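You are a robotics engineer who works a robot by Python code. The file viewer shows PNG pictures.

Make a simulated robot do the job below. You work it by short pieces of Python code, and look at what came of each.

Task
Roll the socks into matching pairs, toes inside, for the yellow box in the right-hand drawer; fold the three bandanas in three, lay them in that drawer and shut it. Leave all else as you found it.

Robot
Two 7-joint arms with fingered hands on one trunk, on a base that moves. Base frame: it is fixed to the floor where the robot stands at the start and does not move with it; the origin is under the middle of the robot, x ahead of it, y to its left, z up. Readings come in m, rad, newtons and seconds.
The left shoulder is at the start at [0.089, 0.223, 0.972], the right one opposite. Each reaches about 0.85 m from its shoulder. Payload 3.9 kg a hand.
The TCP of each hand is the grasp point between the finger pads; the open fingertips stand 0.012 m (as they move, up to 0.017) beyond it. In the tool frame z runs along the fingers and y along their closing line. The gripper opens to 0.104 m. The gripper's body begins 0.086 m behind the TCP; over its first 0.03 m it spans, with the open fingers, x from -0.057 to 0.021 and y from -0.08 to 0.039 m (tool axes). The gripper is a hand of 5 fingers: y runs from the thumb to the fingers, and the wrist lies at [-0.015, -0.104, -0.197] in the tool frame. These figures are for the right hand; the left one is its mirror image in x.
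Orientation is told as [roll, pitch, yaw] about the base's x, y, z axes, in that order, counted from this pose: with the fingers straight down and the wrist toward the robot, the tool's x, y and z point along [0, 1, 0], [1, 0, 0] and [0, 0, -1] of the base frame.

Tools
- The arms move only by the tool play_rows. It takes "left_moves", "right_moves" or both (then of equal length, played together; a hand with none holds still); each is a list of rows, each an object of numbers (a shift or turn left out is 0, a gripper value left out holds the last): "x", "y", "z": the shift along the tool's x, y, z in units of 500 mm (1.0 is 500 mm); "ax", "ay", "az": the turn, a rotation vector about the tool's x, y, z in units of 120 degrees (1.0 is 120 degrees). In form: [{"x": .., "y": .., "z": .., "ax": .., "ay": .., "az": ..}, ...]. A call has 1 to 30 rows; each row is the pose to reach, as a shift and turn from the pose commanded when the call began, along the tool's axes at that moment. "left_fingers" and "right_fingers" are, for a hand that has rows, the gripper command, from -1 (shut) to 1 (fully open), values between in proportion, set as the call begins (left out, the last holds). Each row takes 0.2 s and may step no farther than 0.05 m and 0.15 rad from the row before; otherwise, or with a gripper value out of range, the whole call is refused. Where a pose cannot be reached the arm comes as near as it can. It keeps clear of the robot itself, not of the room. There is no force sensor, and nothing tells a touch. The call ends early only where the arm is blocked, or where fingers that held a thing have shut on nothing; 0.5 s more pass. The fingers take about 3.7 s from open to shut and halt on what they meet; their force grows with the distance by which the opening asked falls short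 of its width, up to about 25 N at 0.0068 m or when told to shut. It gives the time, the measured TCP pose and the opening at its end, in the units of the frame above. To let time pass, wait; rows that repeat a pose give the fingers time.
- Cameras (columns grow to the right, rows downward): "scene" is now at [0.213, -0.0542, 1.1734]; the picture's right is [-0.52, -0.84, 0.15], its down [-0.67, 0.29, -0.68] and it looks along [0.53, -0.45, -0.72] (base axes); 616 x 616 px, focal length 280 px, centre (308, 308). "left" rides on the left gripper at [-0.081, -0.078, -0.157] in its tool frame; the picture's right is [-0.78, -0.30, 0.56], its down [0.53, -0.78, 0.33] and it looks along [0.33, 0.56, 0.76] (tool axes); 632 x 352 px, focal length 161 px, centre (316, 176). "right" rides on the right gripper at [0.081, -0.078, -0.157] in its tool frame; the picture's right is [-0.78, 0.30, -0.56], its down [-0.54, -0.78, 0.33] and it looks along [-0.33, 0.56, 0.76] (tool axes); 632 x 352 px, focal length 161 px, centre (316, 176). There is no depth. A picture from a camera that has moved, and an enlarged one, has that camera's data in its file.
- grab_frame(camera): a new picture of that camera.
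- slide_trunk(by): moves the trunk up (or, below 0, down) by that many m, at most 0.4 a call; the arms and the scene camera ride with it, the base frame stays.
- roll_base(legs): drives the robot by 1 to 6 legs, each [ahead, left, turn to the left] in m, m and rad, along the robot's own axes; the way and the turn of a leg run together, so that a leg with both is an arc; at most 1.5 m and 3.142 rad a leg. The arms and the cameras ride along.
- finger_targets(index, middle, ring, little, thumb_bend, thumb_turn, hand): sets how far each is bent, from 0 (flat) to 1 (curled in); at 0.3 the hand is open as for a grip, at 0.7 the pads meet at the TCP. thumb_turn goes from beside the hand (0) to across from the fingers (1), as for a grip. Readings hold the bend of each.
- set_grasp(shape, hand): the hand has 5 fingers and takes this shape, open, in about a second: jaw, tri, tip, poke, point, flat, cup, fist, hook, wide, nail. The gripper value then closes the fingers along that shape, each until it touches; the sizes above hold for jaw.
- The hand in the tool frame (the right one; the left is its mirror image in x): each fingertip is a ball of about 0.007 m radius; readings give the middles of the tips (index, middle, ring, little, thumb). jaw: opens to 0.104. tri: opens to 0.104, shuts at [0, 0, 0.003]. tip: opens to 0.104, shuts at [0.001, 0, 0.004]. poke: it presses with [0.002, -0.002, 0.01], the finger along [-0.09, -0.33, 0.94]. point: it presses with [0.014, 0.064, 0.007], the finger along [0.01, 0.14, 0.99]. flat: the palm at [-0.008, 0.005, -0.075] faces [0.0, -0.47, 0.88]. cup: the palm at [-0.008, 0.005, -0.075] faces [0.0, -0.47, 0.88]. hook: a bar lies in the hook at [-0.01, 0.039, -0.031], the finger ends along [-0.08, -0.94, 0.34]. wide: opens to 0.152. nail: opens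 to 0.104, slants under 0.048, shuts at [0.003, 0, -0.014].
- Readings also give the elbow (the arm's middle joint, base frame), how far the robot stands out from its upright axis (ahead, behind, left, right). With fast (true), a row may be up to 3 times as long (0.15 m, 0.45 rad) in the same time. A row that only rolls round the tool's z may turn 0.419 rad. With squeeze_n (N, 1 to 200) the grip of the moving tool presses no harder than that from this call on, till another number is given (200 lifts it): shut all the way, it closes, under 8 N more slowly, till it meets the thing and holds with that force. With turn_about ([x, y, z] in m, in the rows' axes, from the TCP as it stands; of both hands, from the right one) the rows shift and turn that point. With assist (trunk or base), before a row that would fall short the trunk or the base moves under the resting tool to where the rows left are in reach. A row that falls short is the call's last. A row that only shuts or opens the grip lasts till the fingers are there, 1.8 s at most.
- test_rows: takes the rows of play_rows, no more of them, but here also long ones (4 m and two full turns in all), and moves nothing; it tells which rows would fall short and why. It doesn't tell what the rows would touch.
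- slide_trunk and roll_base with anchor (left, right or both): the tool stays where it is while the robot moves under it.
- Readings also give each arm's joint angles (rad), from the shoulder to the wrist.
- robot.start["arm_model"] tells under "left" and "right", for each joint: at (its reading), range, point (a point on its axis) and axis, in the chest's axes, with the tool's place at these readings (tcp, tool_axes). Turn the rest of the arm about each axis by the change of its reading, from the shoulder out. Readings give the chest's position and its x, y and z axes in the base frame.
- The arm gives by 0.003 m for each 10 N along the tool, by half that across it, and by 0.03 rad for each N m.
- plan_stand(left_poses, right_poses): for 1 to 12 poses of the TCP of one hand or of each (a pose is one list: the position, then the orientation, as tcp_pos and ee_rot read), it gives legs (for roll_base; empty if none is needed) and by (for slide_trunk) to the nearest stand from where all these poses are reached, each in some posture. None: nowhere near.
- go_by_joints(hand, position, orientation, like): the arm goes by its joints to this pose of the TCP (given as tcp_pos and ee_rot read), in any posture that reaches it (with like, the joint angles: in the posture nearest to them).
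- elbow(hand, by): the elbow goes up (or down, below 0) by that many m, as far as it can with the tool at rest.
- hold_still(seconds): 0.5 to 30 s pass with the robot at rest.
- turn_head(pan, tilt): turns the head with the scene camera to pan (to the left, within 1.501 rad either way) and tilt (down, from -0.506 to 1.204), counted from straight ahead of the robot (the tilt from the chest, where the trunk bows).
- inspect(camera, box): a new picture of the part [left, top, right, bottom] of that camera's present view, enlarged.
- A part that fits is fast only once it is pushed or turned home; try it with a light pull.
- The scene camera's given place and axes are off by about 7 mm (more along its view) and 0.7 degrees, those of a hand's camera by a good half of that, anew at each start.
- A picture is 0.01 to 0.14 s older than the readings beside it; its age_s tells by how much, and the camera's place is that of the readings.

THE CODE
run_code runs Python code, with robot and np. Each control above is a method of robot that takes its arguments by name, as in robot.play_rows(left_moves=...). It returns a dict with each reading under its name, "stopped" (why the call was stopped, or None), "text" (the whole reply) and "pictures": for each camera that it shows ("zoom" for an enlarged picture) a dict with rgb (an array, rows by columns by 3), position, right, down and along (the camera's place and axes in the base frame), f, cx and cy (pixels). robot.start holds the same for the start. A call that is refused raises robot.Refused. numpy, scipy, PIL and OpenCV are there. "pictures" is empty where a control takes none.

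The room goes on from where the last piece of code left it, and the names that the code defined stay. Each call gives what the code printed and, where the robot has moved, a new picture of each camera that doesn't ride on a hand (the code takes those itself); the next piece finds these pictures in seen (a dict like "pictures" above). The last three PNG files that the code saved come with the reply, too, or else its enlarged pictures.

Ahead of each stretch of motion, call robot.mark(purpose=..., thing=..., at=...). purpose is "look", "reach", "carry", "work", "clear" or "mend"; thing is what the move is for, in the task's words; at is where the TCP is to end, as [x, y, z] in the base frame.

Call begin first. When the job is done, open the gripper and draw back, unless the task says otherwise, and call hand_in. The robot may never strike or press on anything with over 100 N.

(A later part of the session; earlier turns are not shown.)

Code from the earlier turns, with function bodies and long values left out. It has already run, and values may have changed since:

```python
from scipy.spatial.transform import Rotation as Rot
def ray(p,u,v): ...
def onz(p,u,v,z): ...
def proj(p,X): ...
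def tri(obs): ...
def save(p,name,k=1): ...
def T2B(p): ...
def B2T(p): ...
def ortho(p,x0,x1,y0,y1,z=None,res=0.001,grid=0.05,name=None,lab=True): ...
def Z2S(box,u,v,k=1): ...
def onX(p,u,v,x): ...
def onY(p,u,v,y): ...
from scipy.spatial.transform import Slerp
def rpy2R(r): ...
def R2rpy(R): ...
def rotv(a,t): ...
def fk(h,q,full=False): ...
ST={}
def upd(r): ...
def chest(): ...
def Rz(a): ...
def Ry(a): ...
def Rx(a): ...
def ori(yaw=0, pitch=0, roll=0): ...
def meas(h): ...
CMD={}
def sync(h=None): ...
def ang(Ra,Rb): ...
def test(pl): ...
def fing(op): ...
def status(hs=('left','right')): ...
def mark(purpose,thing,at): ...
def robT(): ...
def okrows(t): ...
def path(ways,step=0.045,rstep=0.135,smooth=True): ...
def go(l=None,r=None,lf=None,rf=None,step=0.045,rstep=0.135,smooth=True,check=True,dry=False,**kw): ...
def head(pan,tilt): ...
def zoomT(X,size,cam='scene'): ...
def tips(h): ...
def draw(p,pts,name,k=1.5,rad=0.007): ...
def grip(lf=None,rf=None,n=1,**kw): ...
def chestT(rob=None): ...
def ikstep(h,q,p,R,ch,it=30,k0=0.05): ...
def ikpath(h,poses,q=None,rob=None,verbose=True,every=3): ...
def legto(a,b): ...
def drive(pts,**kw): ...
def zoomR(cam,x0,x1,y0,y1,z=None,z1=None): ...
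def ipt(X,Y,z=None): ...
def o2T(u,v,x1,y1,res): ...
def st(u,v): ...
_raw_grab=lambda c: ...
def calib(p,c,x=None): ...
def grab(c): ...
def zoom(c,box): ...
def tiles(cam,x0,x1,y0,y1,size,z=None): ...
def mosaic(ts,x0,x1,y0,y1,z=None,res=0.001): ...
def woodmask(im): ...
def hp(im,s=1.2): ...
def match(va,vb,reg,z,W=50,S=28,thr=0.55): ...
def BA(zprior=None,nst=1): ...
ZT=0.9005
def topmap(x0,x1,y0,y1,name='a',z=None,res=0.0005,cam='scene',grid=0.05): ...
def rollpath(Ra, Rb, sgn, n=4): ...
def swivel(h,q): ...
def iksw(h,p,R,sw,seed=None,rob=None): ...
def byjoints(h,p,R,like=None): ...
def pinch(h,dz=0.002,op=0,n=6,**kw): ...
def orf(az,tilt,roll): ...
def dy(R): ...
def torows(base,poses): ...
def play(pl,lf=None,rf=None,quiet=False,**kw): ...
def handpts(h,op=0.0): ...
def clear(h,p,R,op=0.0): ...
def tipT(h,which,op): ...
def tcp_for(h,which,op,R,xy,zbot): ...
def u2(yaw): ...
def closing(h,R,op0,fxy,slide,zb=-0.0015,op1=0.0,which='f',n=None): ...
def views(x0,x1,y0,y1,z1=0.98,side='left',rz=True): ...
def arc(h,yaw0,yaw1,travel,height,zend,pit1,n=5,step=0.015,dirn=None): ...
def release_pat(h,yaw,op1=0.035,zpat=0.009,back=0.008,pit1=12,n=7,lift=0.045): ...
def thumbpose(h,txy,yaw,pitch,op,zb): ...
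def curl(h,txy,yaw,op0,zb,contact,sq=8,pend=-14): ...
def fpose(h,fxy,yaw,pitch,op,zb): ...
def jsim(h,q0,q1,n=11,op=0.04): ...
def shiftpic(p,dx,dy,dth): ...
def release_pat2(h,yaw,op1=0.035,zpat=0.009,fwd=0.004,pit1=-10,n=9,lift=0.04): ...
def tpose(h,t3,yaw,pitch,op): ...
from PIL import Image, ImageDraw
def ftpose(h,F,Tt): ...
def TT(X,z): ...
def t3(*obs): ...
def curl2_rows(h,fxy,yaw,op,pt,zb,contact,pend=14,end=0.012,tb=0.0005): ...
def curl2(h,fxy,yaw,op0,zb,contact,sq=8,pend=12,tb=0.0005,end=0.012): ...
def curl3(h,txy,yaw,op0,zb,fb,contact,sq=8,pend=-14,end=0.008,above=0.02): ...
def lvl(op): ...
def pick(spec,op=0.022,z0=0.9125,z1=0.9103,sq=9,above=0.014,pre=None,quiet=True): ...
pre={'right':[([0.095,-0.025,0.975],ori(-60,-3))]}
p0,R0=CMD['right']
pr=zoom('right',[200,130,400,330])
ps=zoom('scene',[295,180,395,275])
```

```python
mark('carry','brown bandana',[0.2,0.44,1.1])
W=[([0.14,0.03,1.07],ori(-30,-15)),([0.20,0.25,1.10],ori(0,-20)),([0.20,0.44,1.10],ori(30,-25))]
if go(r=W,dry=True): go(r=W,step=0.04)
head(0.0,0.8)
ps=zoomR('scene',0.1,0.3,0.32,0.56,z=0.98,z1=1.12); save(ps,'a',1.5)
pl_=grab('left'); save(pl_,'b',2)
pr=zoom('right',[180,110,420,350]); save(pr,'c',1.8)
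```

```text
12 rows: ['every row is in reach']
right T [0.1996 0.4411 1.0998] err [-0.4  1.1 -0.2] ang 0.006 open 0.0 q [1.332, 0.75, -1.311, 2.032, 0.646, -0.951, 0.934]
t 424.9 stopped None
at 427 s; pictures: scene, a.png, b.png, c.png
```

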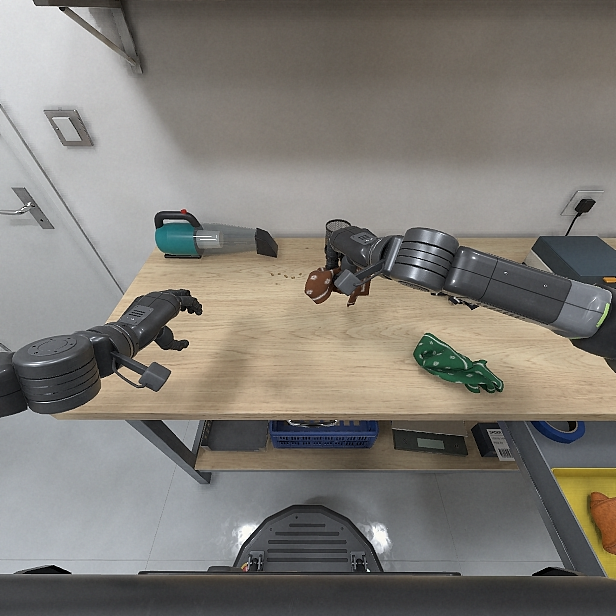

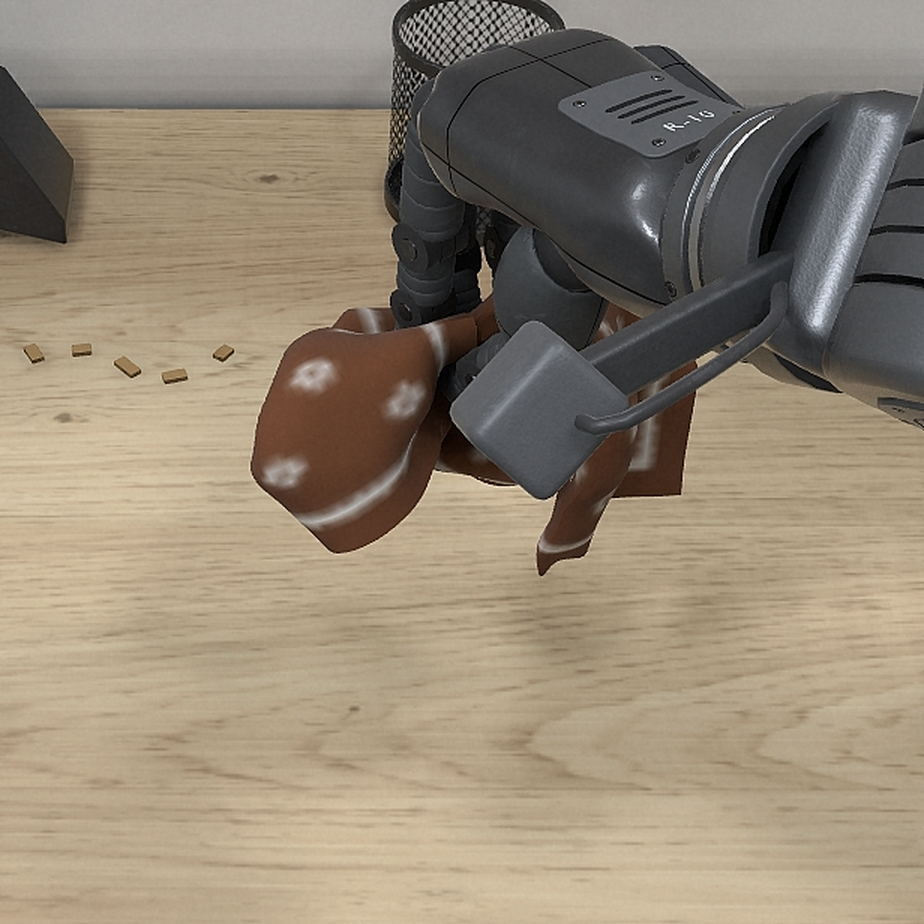

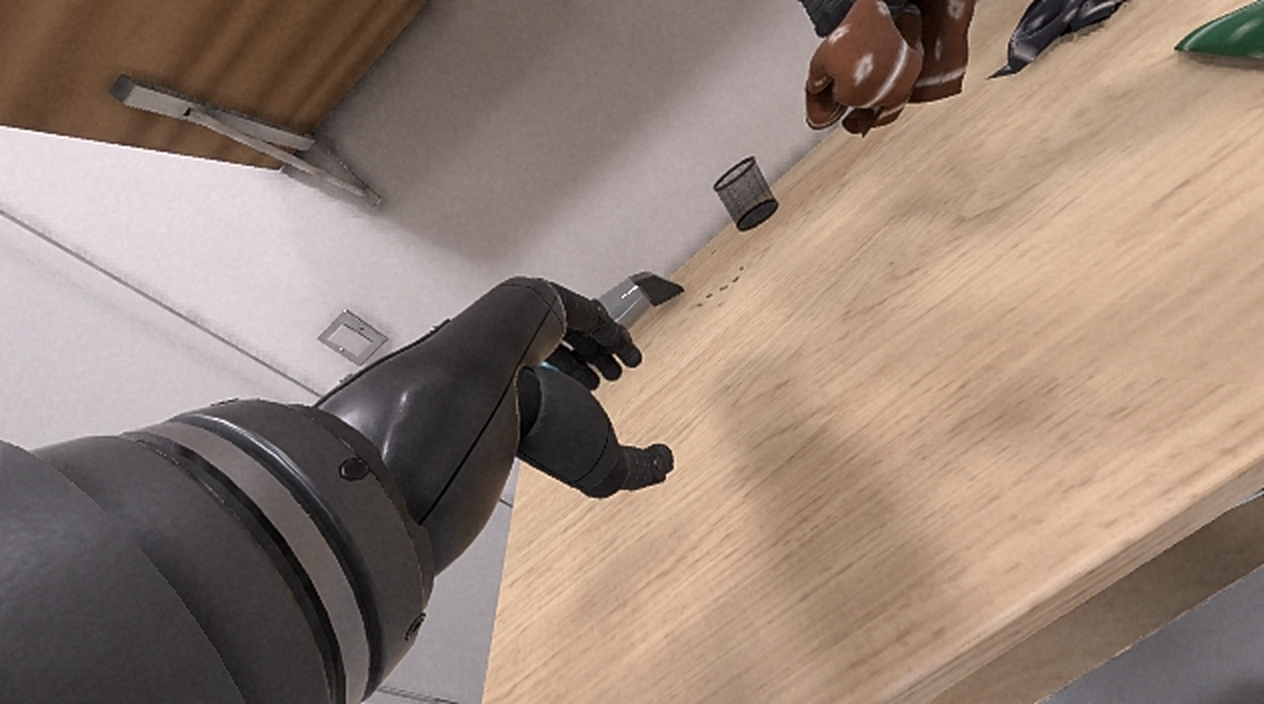

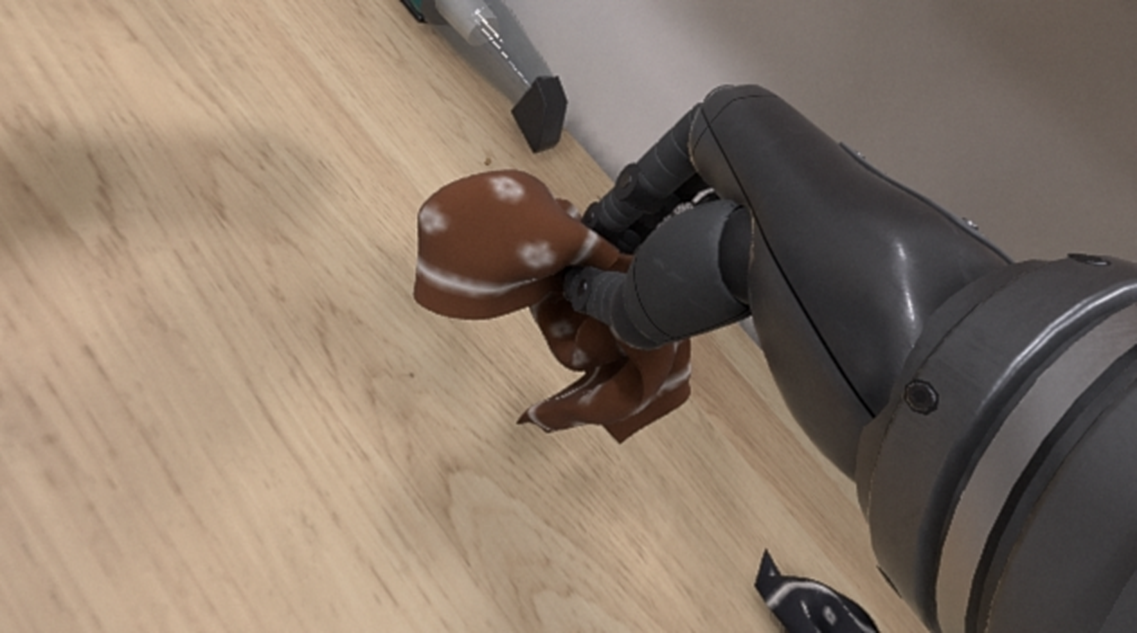

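```python
ps=zoom('scene',[325,270,385,320]); save(ps,'a',1.5)
pl_=zoom('left',[390,0,510,80]); save(pl_,'b',1.8)
pr=zoom('right',[260,190,370,290]); save(pr,'c',1.8)
```

```text
at 427 s; pictures: a.png, b.png, c.png
```

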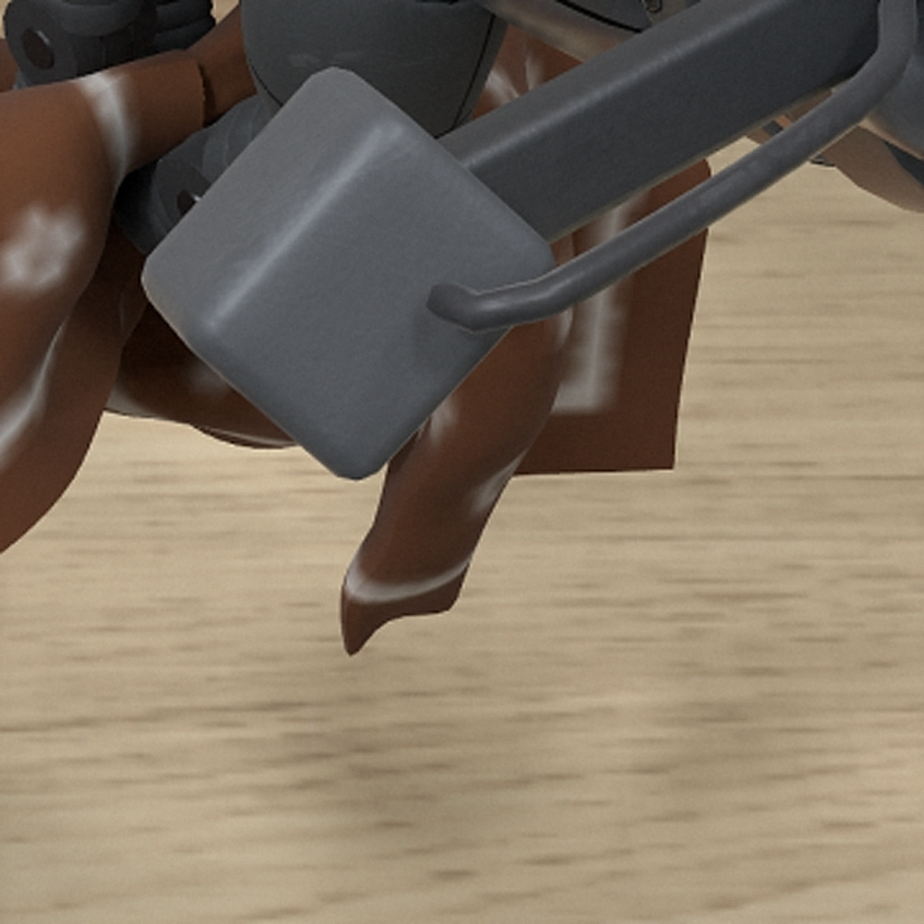

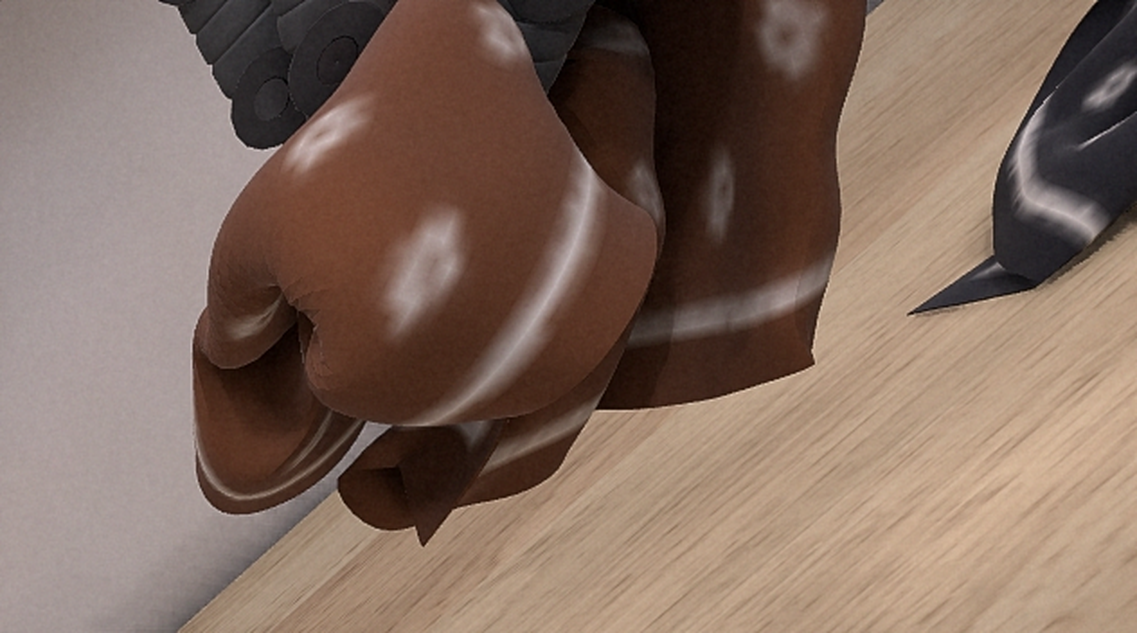

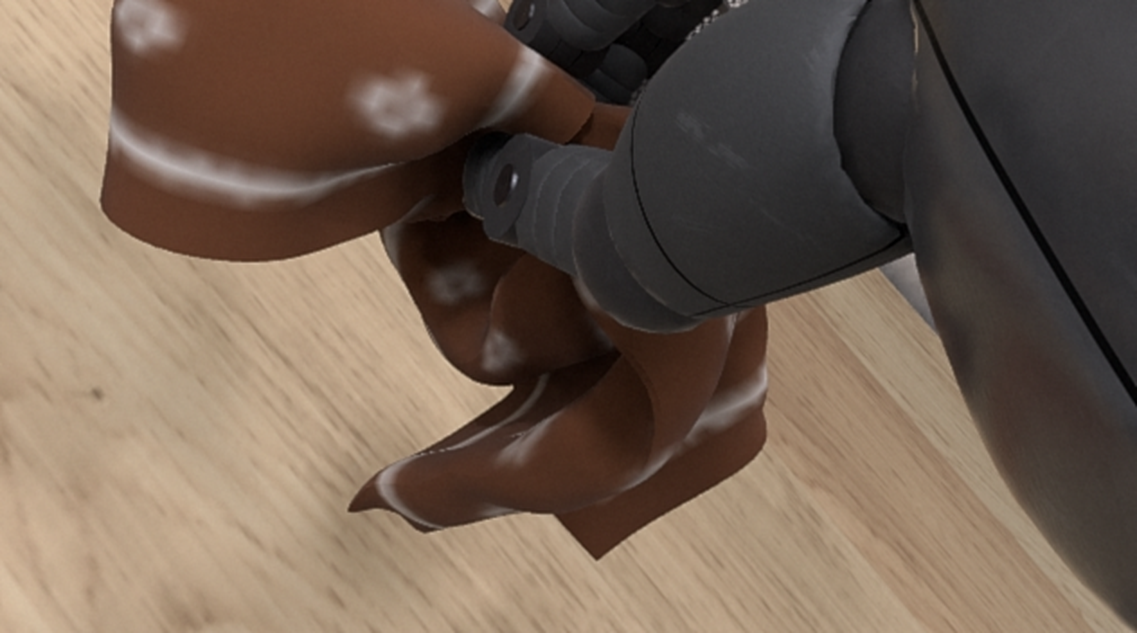

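```python
print('P',t3((ps,675,468,1.5),(pr,597,559,1.8)))
print('P edge up',t3((ps,710,170,1.5),(pr,765,440,1.8)))
print('Q',t3((ps,350,655,1.5),(pr,349,511,1.8),(pl_,813,362,1.8)))
print('Q2',t3((ps,450,608,1.5),(pr,428,532,1.8)))
Pp=t3((ps,675,468,1.5),(pr,597,559,1.8))[0]
print(proj(pl_,T2B(np.array([Pp])))*1.8)
```

```text
P (array([0.224 , 0.3486, 1.0076]), array([0.0001, 0.0001]))
P edge up (array([0.2265, 0.3523, 1.065 ]), array([0.0009, 0.0009]))
Q (array([0.173 , 0.4036, 1.0202]), array([0.0001, 0.0002, 0.0003]))
Q2 (array([0.1876, 0.3872, 1.0147]), array([0.0001, 0.0001]))
[[781.3617 313.8482]]
at 427 s; pictures: none, as the robot has not moved
```

```python
def hs(h,az,tilt=0,pitch=0):
    return ori(az-90,pitch,90-tilt) if h=='right' else ori(az+90,pitch,-(90-tilt))
mark('reach','brown bandana',[0.16,0.60,1.03])
L=[([0.15,0.66,1.05],slerpR(CMD['left'][1],hs('left',-62,10),0.5) if 'slerpR' in globals() else Slerp([0,1],Rot.from_matrix([CMD['left'][1],hs('left',-62,10)]))(0.5).as_matrix()),([0.16,0.60,1.035],hs('left',-62,10))]
Rr=[([0.225,0.43,1.125],Slerp([0,1],Rot.from_matrix([CMD['right'][1],hs('right',65,12)]))(0.5).as_matrix()),([0.24,0.42,1.14],hs('right',65,12))]
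pl=path({'left':L,'right':Rr},0.04,0.12)
ikpath('left',pl['left'],every=4); ikpath('right',pl['right'],every=4)
print(go(l=L,r=Rr,dry=True,rstep=0.12))
```

```text
0 [0.109 0.709 1.047] [ 1.73  1.32 -2.07  2.41  0.11 -0.8   1.63] err 0.000 0.000 elbow [-0.21  1.03  1.25] d 0.26
4 [0.144 0.674 1.05 ] [ 1.45  1.25 -1.8   2.27  0.01 -0.66  2.09] err 0.000 0.000 elbow [-0.19  1.02  1.22] d 0.30
8 [0.156 0.637 1.047] [ 0.94  1.15 -1.35  2.2  -0.18 -0.62  2.49] err 0.000 0.000 elbow [-0.19  1.01  1.16] d 0.32
12 [0.16  0.6   1.035] [ 0.28  0.8  -0.69  2.13 -0.18 -0.53  2.44] err 0.000 0.000 elbow [-0.23  0.94  1.02] d 0.34
0 [0.205 0.438 1.105] [ 1.3   0.77 -1.27  2.01  0.66 -0.91  1.  ] err 0.000 0.000 elbow [-0.07  0.06  1.18] d 0.37
4 [0.22  0.432 1.12 ] [ 1.14  0.81 -1.11  1.98  0.64 -0.78  1.32] err 0.000 0.000 elbow [-0.09  0.05  1.15] d 0.38
8 [0.232 0.426 1.132] [ 0.93  0.78 -0.92  1.97  0.53 -0.71  1.69] err 0.000 0.000 elbow [-0.11  0.05  1.11] d 0.38
12 [0.24 0.42 1.14] [ 0.68  0.65 -0.66  1.98  0.38 -0.73  2.  ] err 0.000 0.000 elbow [-0.13  0.08  1.05] d 0.38
13 rows: ['every row is in reach']
True
at 427 s; pictures: scene
```

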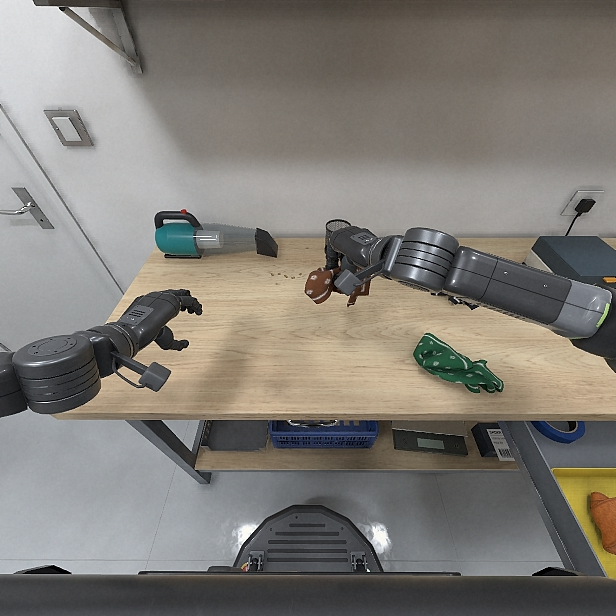

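```python
def mid(Ra,Rb,t=0.5): return Slerp([0,1],Rot.from_matrix([Ra,Rb]))(t).as_matrix()
go(l=L,r=Rr,rstep=0.12,lf=0.04)
ps=zoomR('scene',0.14,0.3,0.36,0.56,z=1.0,z1=1.18); save(ps,'a',1.5)
pl_=zoom('left',[250,50,470,250]); save(pl_,'b',1.8)
pr=zoom('right',[200,110,440,350]); save(pr,'c',1.8)
```

```text
left T [0.1601 0.6007 1.0344] err [ 0.1  0.7 -0.6] ang 0.002 open 0.0412 q [0.663, 0.991, -1.185, 2.126, -0.508, -0.632, 3.014]
right T [0.2398 0.4205 1.1399] err [-0.2  0.5 -0.1] ang 0.003 open 0.0 q [0.71, 0.672, -0.71, 1.984, 0.358, -0.717, 2.058]
t 430.1 stopped None
at 430 s; pictures: scene, a.png, b.png, c.png
```

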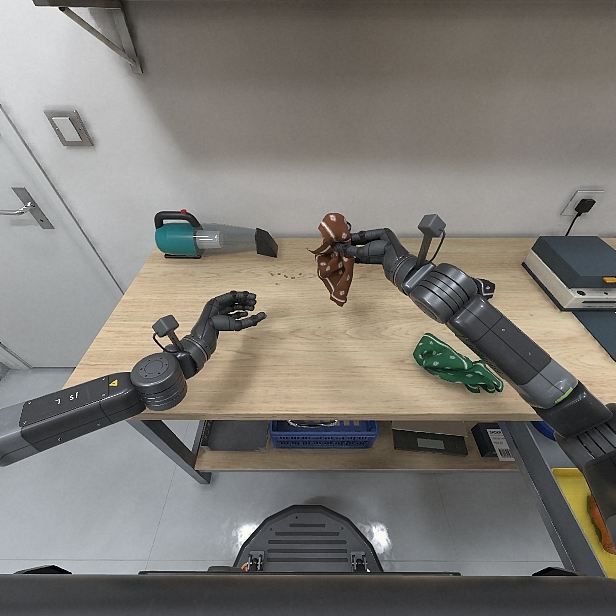

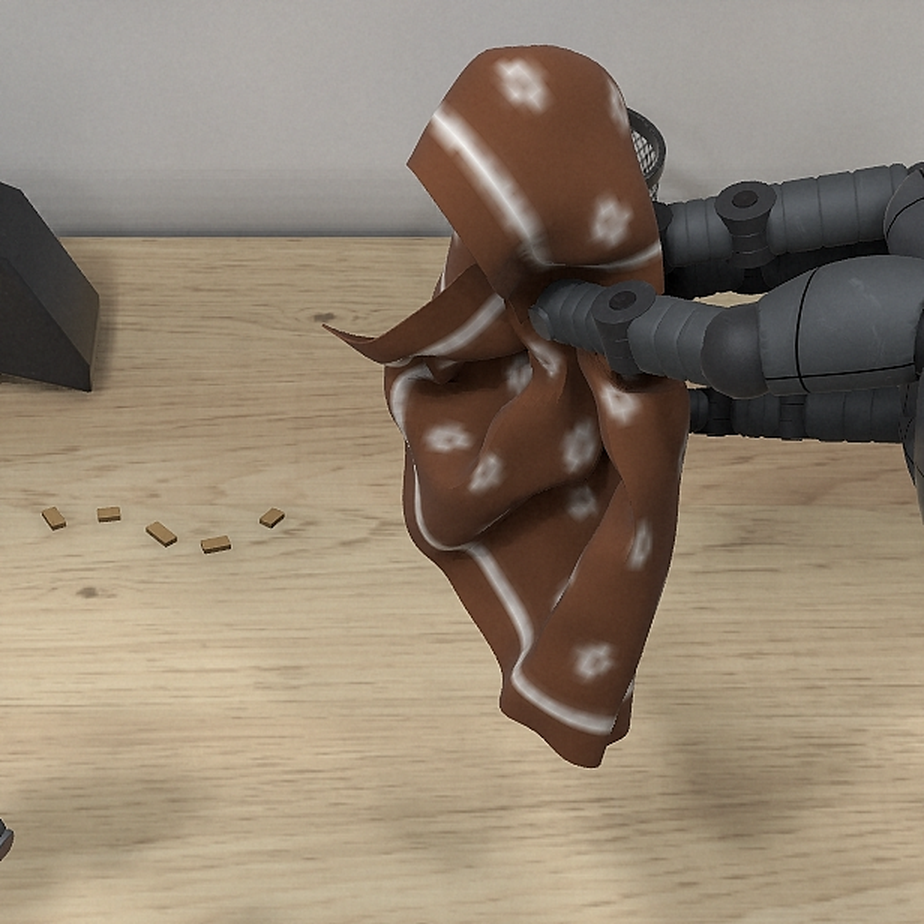

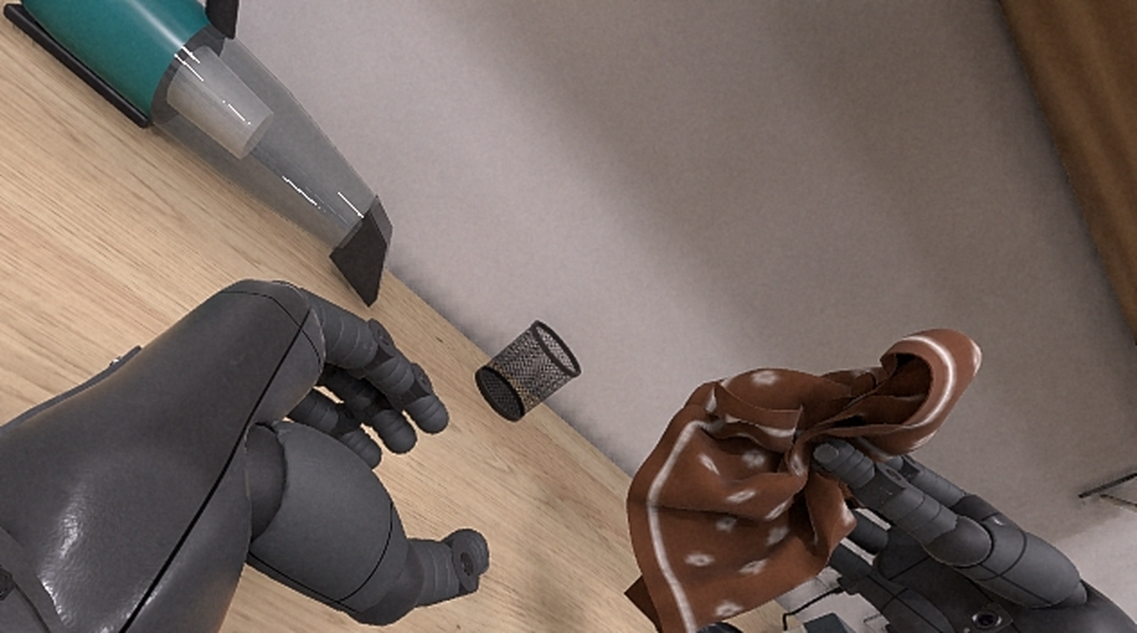

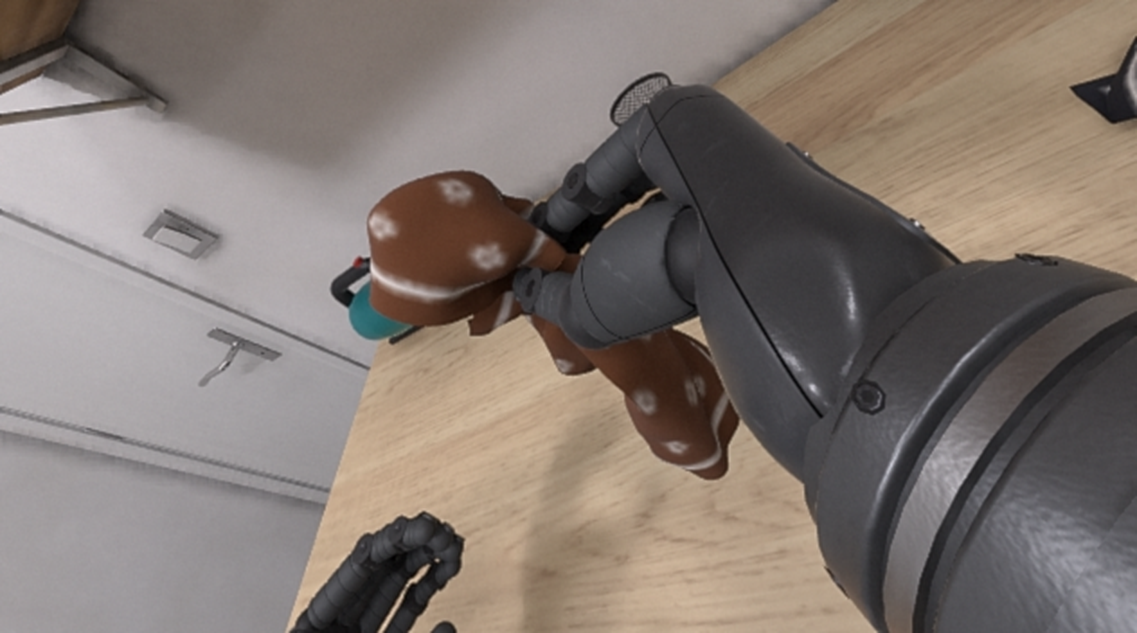

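```python
ps=zoom('scene',[300,225,350,275]); save(ps,'a',1.5)
pl_=zoom('left',[400,160,520,270]); save(pl_,'b',2)
pr=zoom('right',[290,200,350,250]); save(pr,'c',1.8)
```

```text
at 430 s; pictures: a.png, b.png, c.png
```

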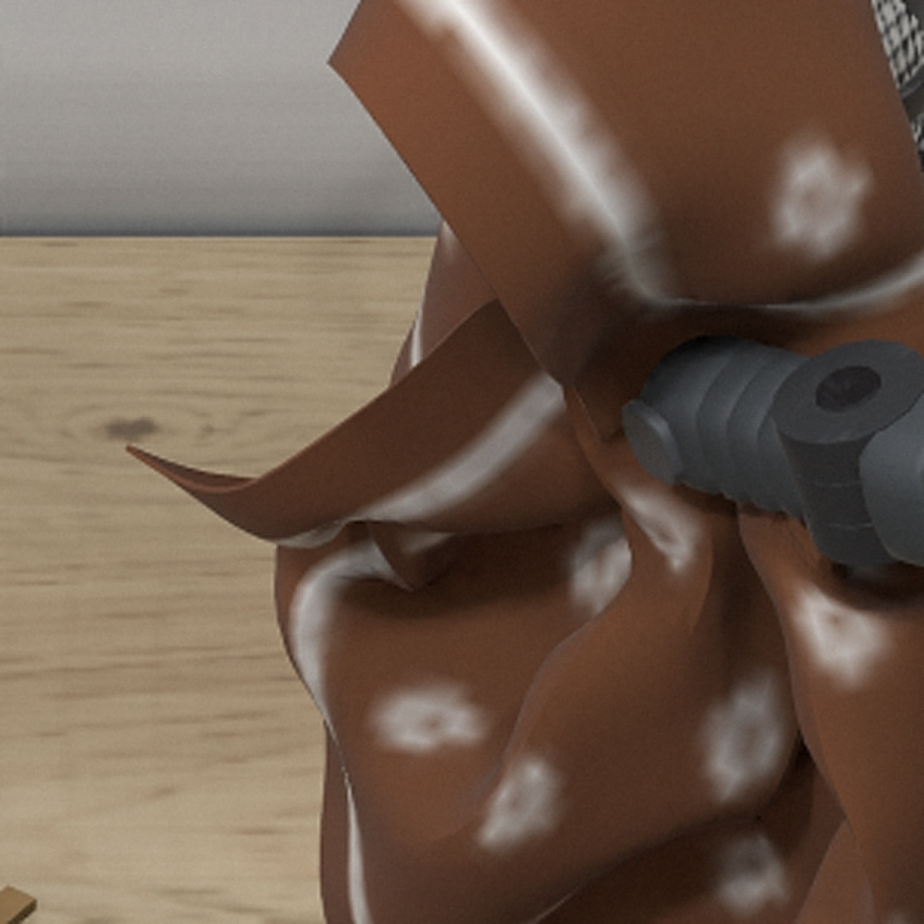

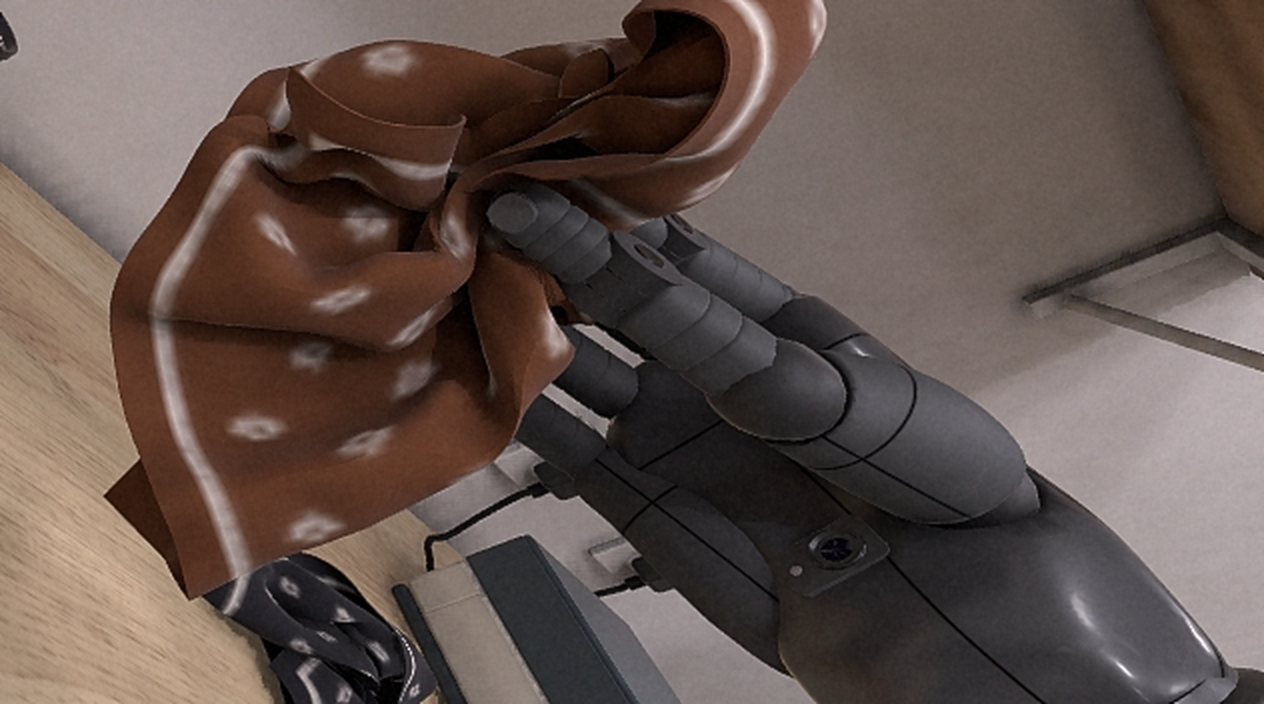

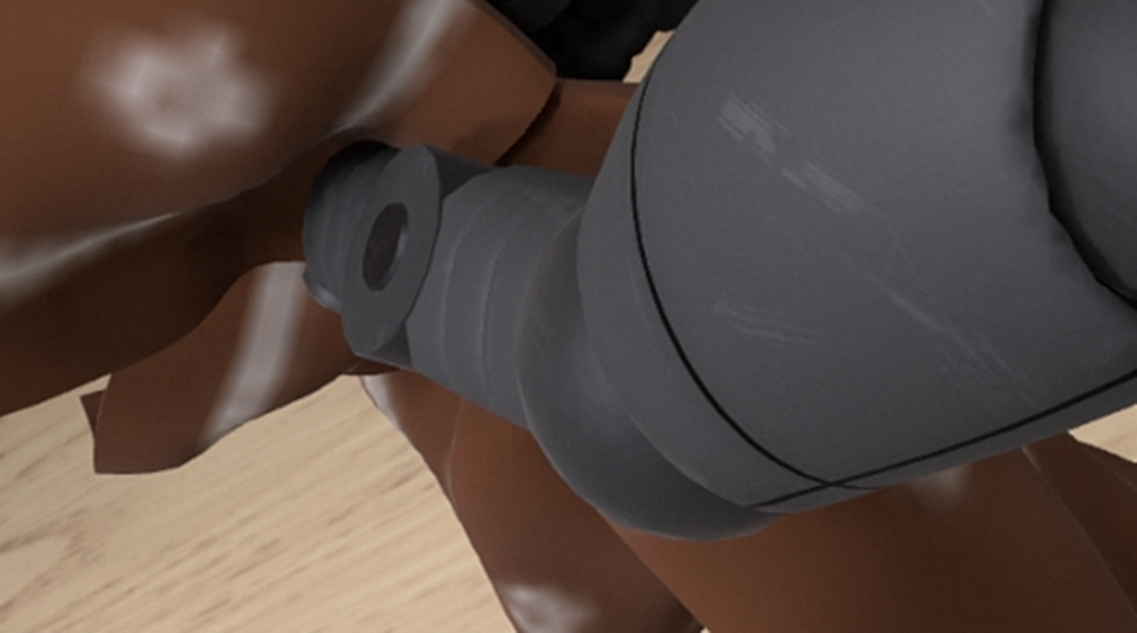

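```python
o,d=ray(pl_,105/2,495/2)
pts=[B2T(o+d*t) for t in np.linspace(0.3,0.5,11)]
for p_ in pts: print(p_.round(3),round(np.linalg.norm(p_-CMD['right'][0]),3))
ps2=zoom('scene',[315,265,365,315]); pr2=zoom('right',[340,225,420,305]); pl2=zoom('left',[395,205,465,275])
def marks(p,P,name,k):
    im=Image.fromarray(p['rgb']).resize((int(p['rgb'].shape[1]*k),int(p['rgb'].shape[0]*k)),Image.LANCZOS); d=ImageDraw.Draw(im)
    for i,(u,v) in enumerate(proj(p,T2B(np.array(P)))*k): d.ellipse([u-2,v-2,u+2,v+2],fill='cyan'); d.text((u+4,v),str(i),fill='cyan')
    im.save(name+'.png')
marks(ps2,pts,'a',1.5); marks(pr2,pts,'c',1.8); save(pl2,'b',1.8)
```

```text
[0.186 0.46  1.026] 0.133
[0.196 0.445 1.018] 0.132
[0.207 0.43  1.011] 0.134
[0.218 0.415 1.003] 0.139
[0.229 0.4   0.996] 0.146
[0.239 0.385 0.988] 0.156
[0.25  0.37  0.981] 0.167
[0.261 0.355 0.973] 0.18
[0.272 0.34  0.966] 0.194
[0.282 0.324 0.958] 0.21
[0.293 0.309 0.951] 0.226
at 430 s; pictures: a.png, c.png, b.png
```

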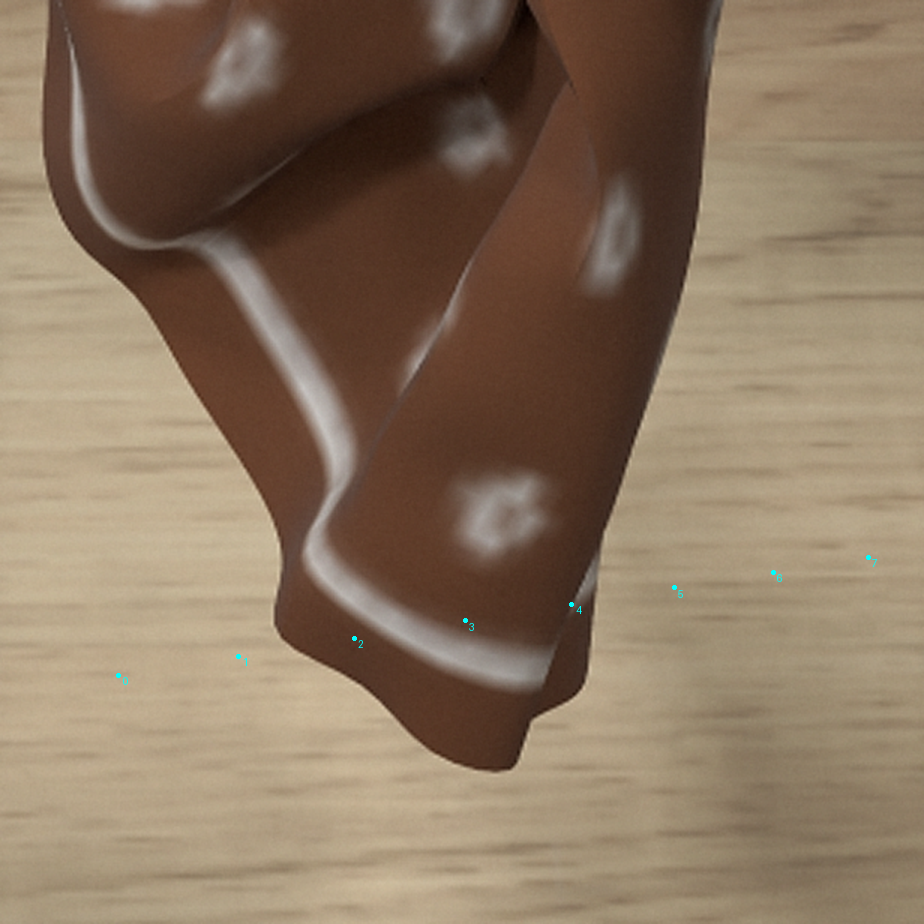

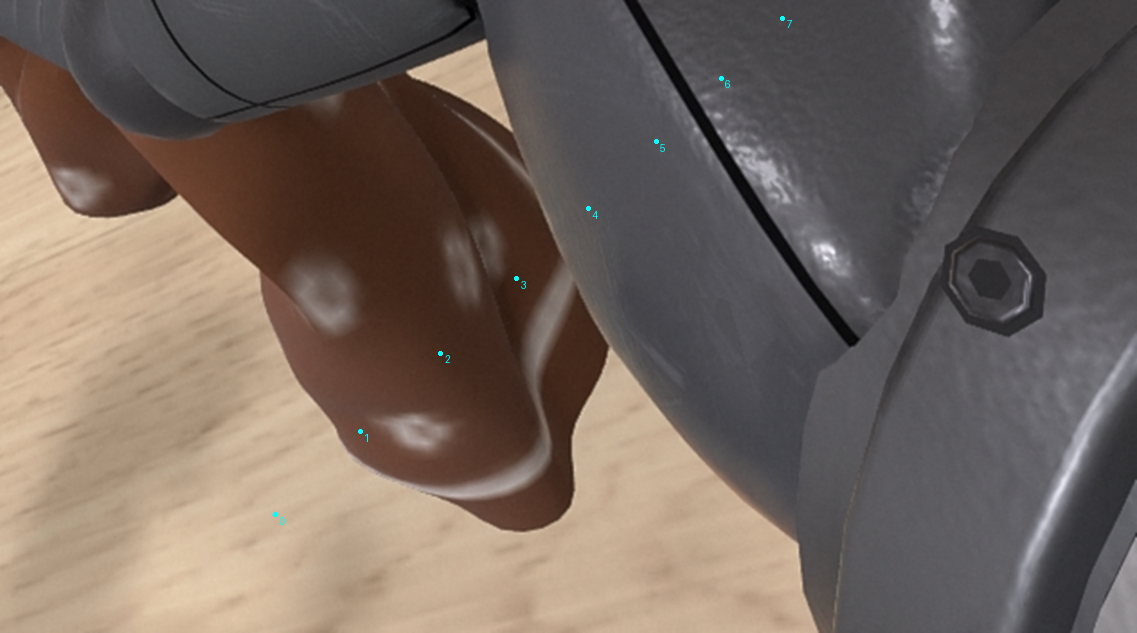

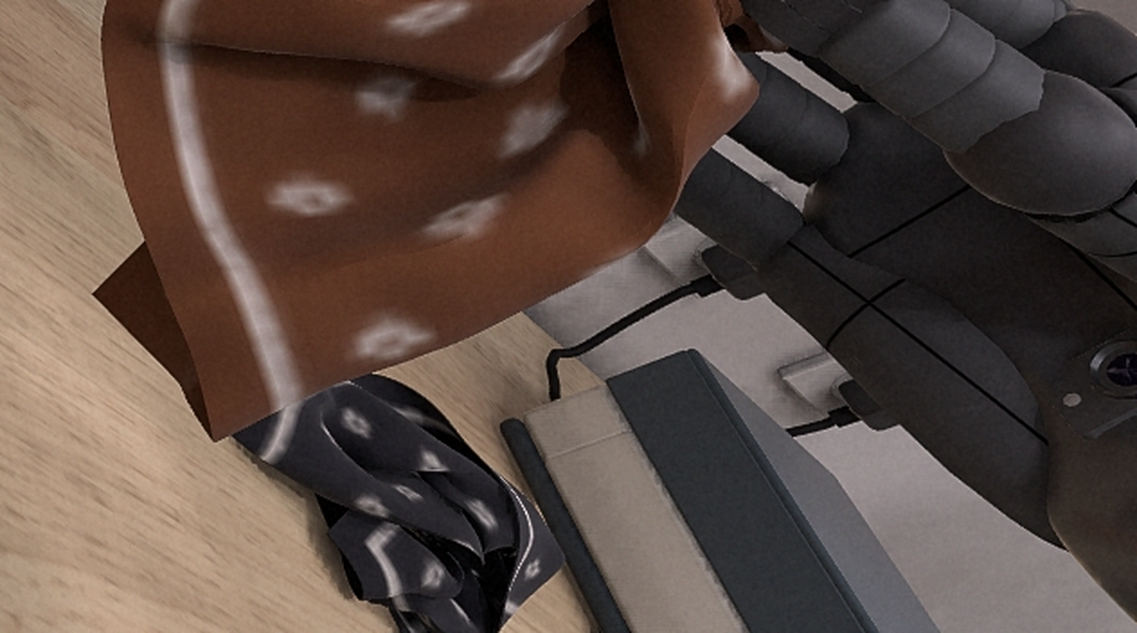

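```python
pl3=zoom('left',[420,160,470,200]); save(pl3,'b',1.8)
print('tip',t3((ps,128,448,1.5),(pl_,293,68,2)), proj(pr,T2B(np.array([t3((ps,128,448,1.5),(pl_,293,68,2))[0]])))*1.8)
print('upper fold',t3((ps,497,300,1.5),(pl_,463,118,2)))
print('white corner',t3((ps,290,542,1.5),(pl_,312,143,2)))
print('white end',t3((ps,555,385,1.5),(pl_,445,175,2)))
print('low pleat',t3((ps,415,588,1.5),(pl_,268,165,2)))
print('dot',t3((ps,428,718,1.5),(pl_,275,232,2)))
print('bend',t3((ps,245,483,1.5),(pr,97,471,1.8)))
print(B2T(np.array(tips('right'))).round(4))
```

```text
tip (array([0.2446, 0.4923, 1.1218]), array([0.0008, 0.0008])) [[ 59.7745 388.4665]]
upper fold (array([0.2417, 0.4518, 1.1429]), array([0.0007, 0.0007]))
white corner (array([0.2383, 0.474 , 1.1136]), array([0.0008, 0.0008]))
white end (array([0.2373, 0.4442, 1.1329]), array([0.0013, 0.0013]))
low pleat (array([0.2528, 0.4595, 1.0985]), array([0.0024, 0.0024]))
dot (array([0.2343, 0.4576, 1.092 ]), array([0.0008, 0.0008]))
bend (array([0.2276, 0.4787, 1.1268]), array([0.0011, 0.0011]))
[[0.2412 0.4243 1.1457]
 [0.2442 0.4205 1.1286]
 [0.2389 0.4154 1.1113]
 [0.2331 0.401  1.1014]
 [0.226  0.4296 1.1381]]
at 430 s; pictures: b.png
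```

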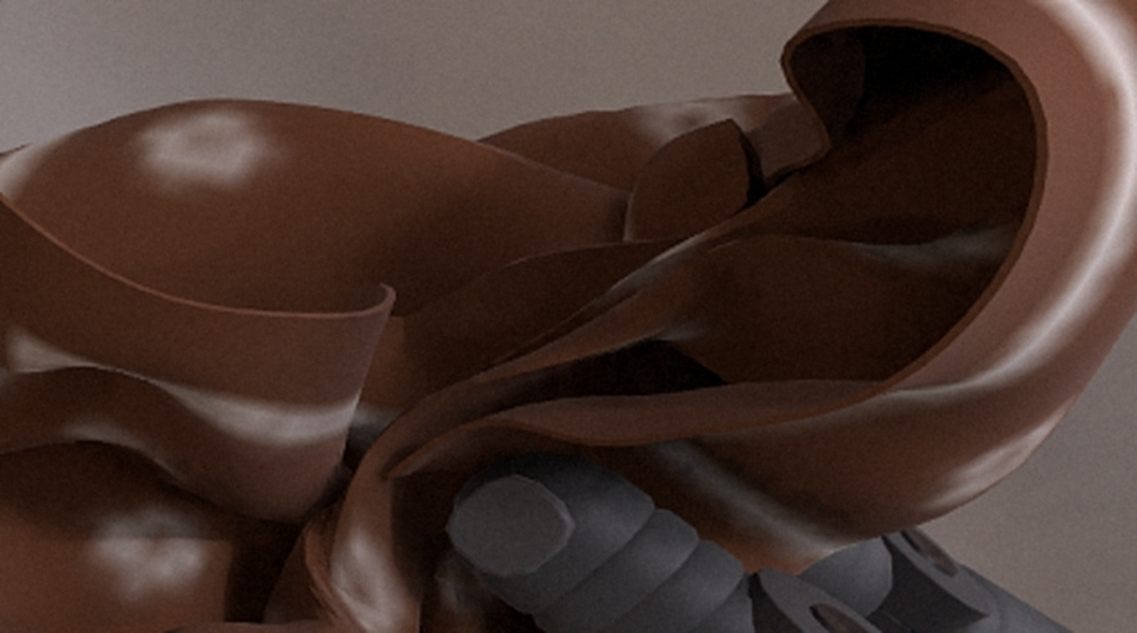

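```python
Rg=hs('left',-80,35); G=np.array([0.238,0.472,1.118]); zt=Rg[:,2]
mark('reach','brown bandana',G)
W=[([0.21,0.575,1.13],mid(CMD['left'][1],Rg,0.7)),(G-zt*0.055,Rg,0.03),(G-zt*0.025,Rg,0.015),(G,Rg,0.01)]
if go(l=W,dry=True): go(l=W,lf=0.032)
print(B2T(np.array(tips('left'))).round(4))
ps=zoom('scene',[285,210,365,290]); save(ps,'a',1.5)
pl_=zoom('left',[270,150,390,260]); save(pl_,'b',1.8)
pr=zoom('right',[260,180,360,260]); save(pr,'c',1.8)
```

```text
10 rows: ['every row is in reach']
left T [0.2376 0.473  1.1176] err [-0.4  1.  -0.4] ang 0.006 open 0.032 q [1.484, 0.632, -1.538, 1.798, 0.73, -0.677, 2.068]
t 433.1 stopped None
[[0.2607 0.4698 1.1197]
 [0.2596 0.4806 1.1068]
 [0.2588 0.4924 1.0954]
 [0.2574 0.5111 1.0889]
 [0.2147 0.4662 1.116 ]]
at 433 s; pictures: scene, a.png, b.png, c.png
```

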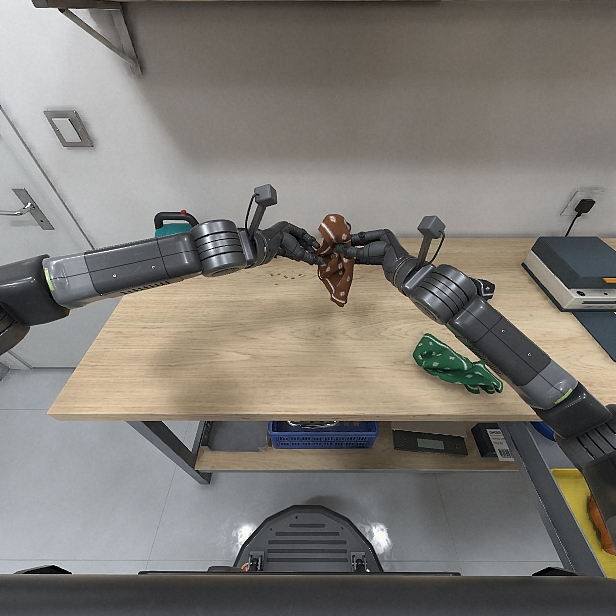

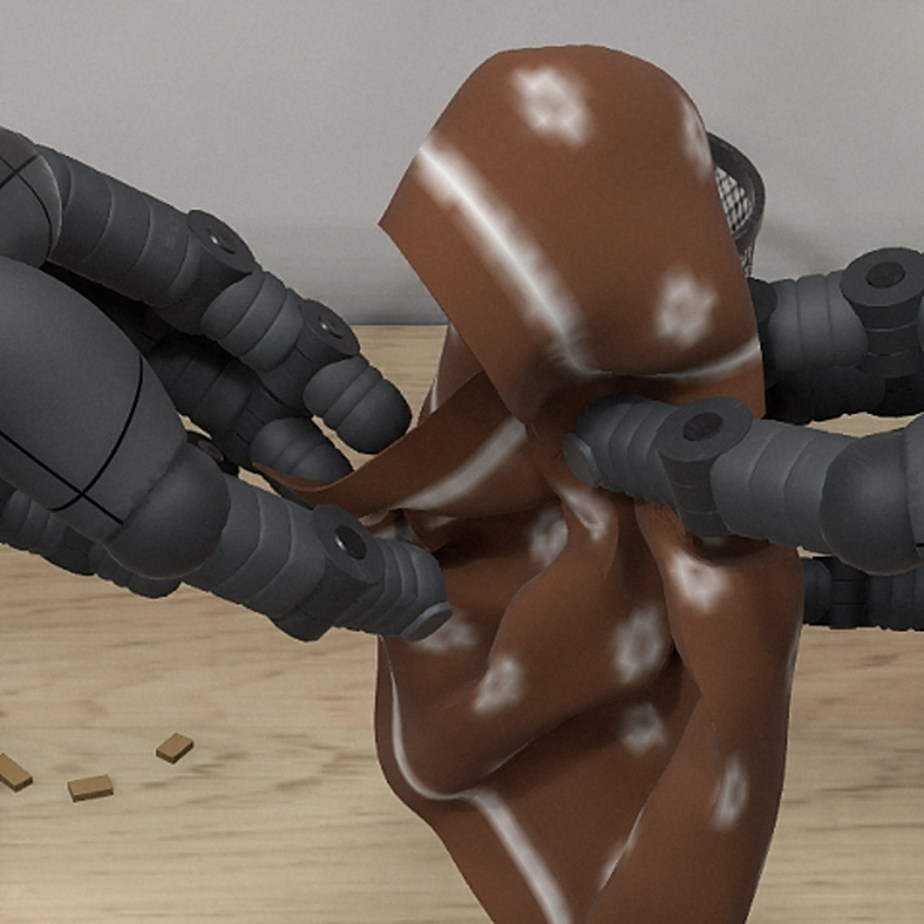

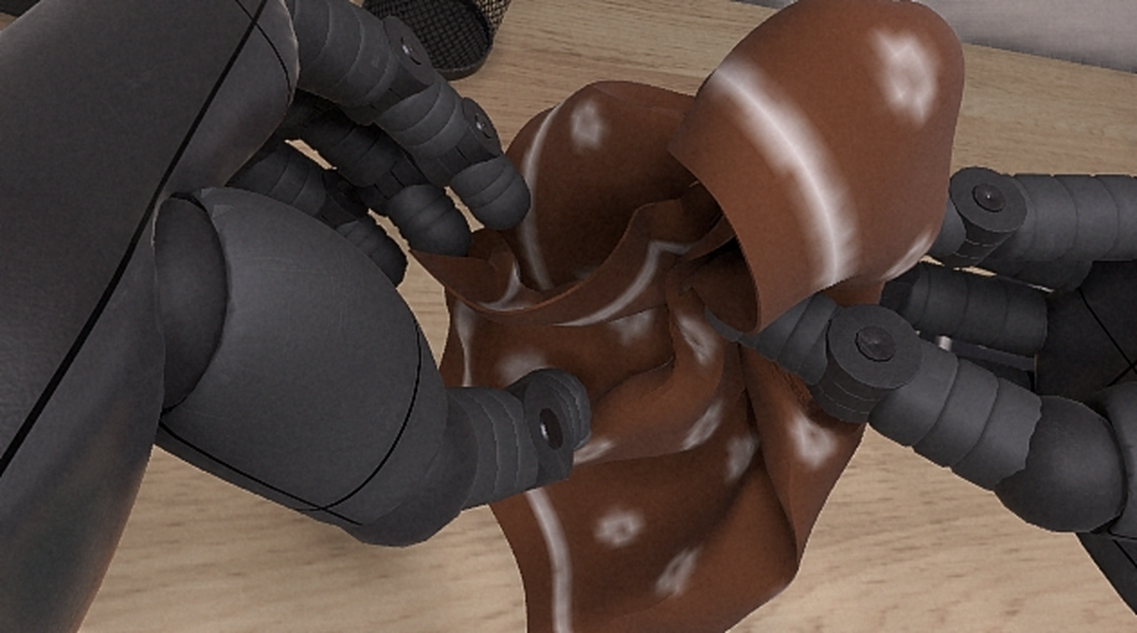

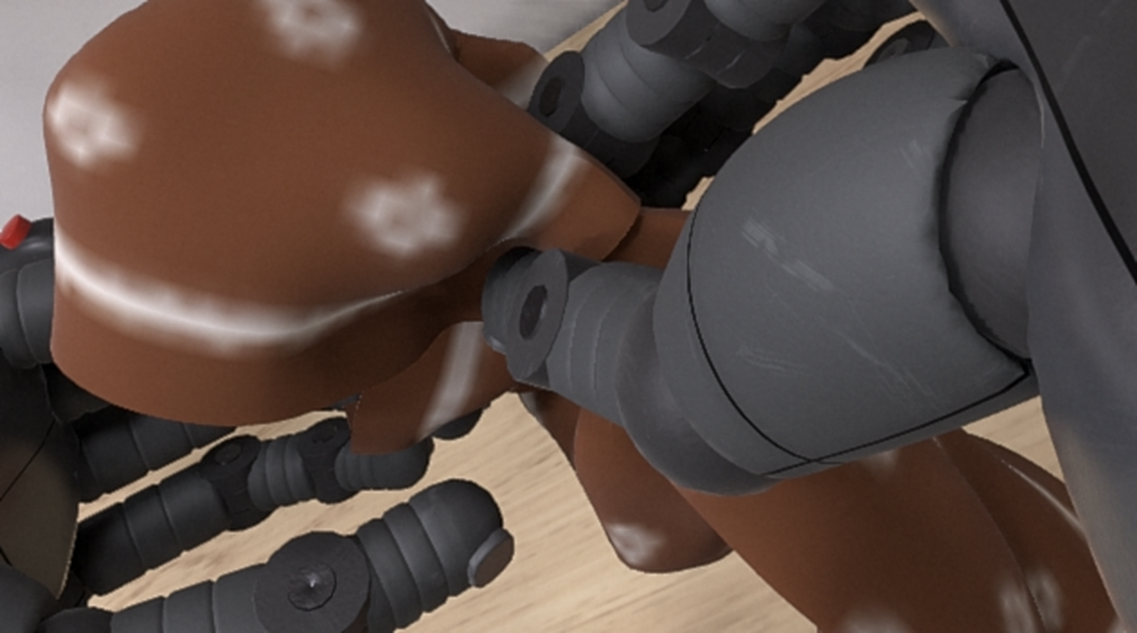

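```python
grip(lf=0,n=2,squeeze_n=4)
print(ST['left_fingertips'],ST['left_bend'])
ps=zoom('scene',[285,210,365,290]); save(ps,'a',1.5)
pl_=zoom('left',[285,165,375,245]); save(pl_,'b',1.8)
```

```text
left T [0.2374 0.473  1.1177] err [-0.6  1.  -0.3] ang 0.006 open 0.0 q [1.484, 0.632, -1.538, 1.798, 0.73, -0.677, 2.068]
t 435.4 stopped None
[[-0.0062, 0.0056, 0.0056], [0.0107, 0.0027, 0.0041], [0.0271, 0.0002, 0.0007], [0.0431, 0.0016, -0.012], [0.0016, -0.0057, 0.0035]] [0.69, 0.71, 0.72, 0.72, 0.7, 1.0]
at 435 s; pictures: scene, a.png, b.png
```

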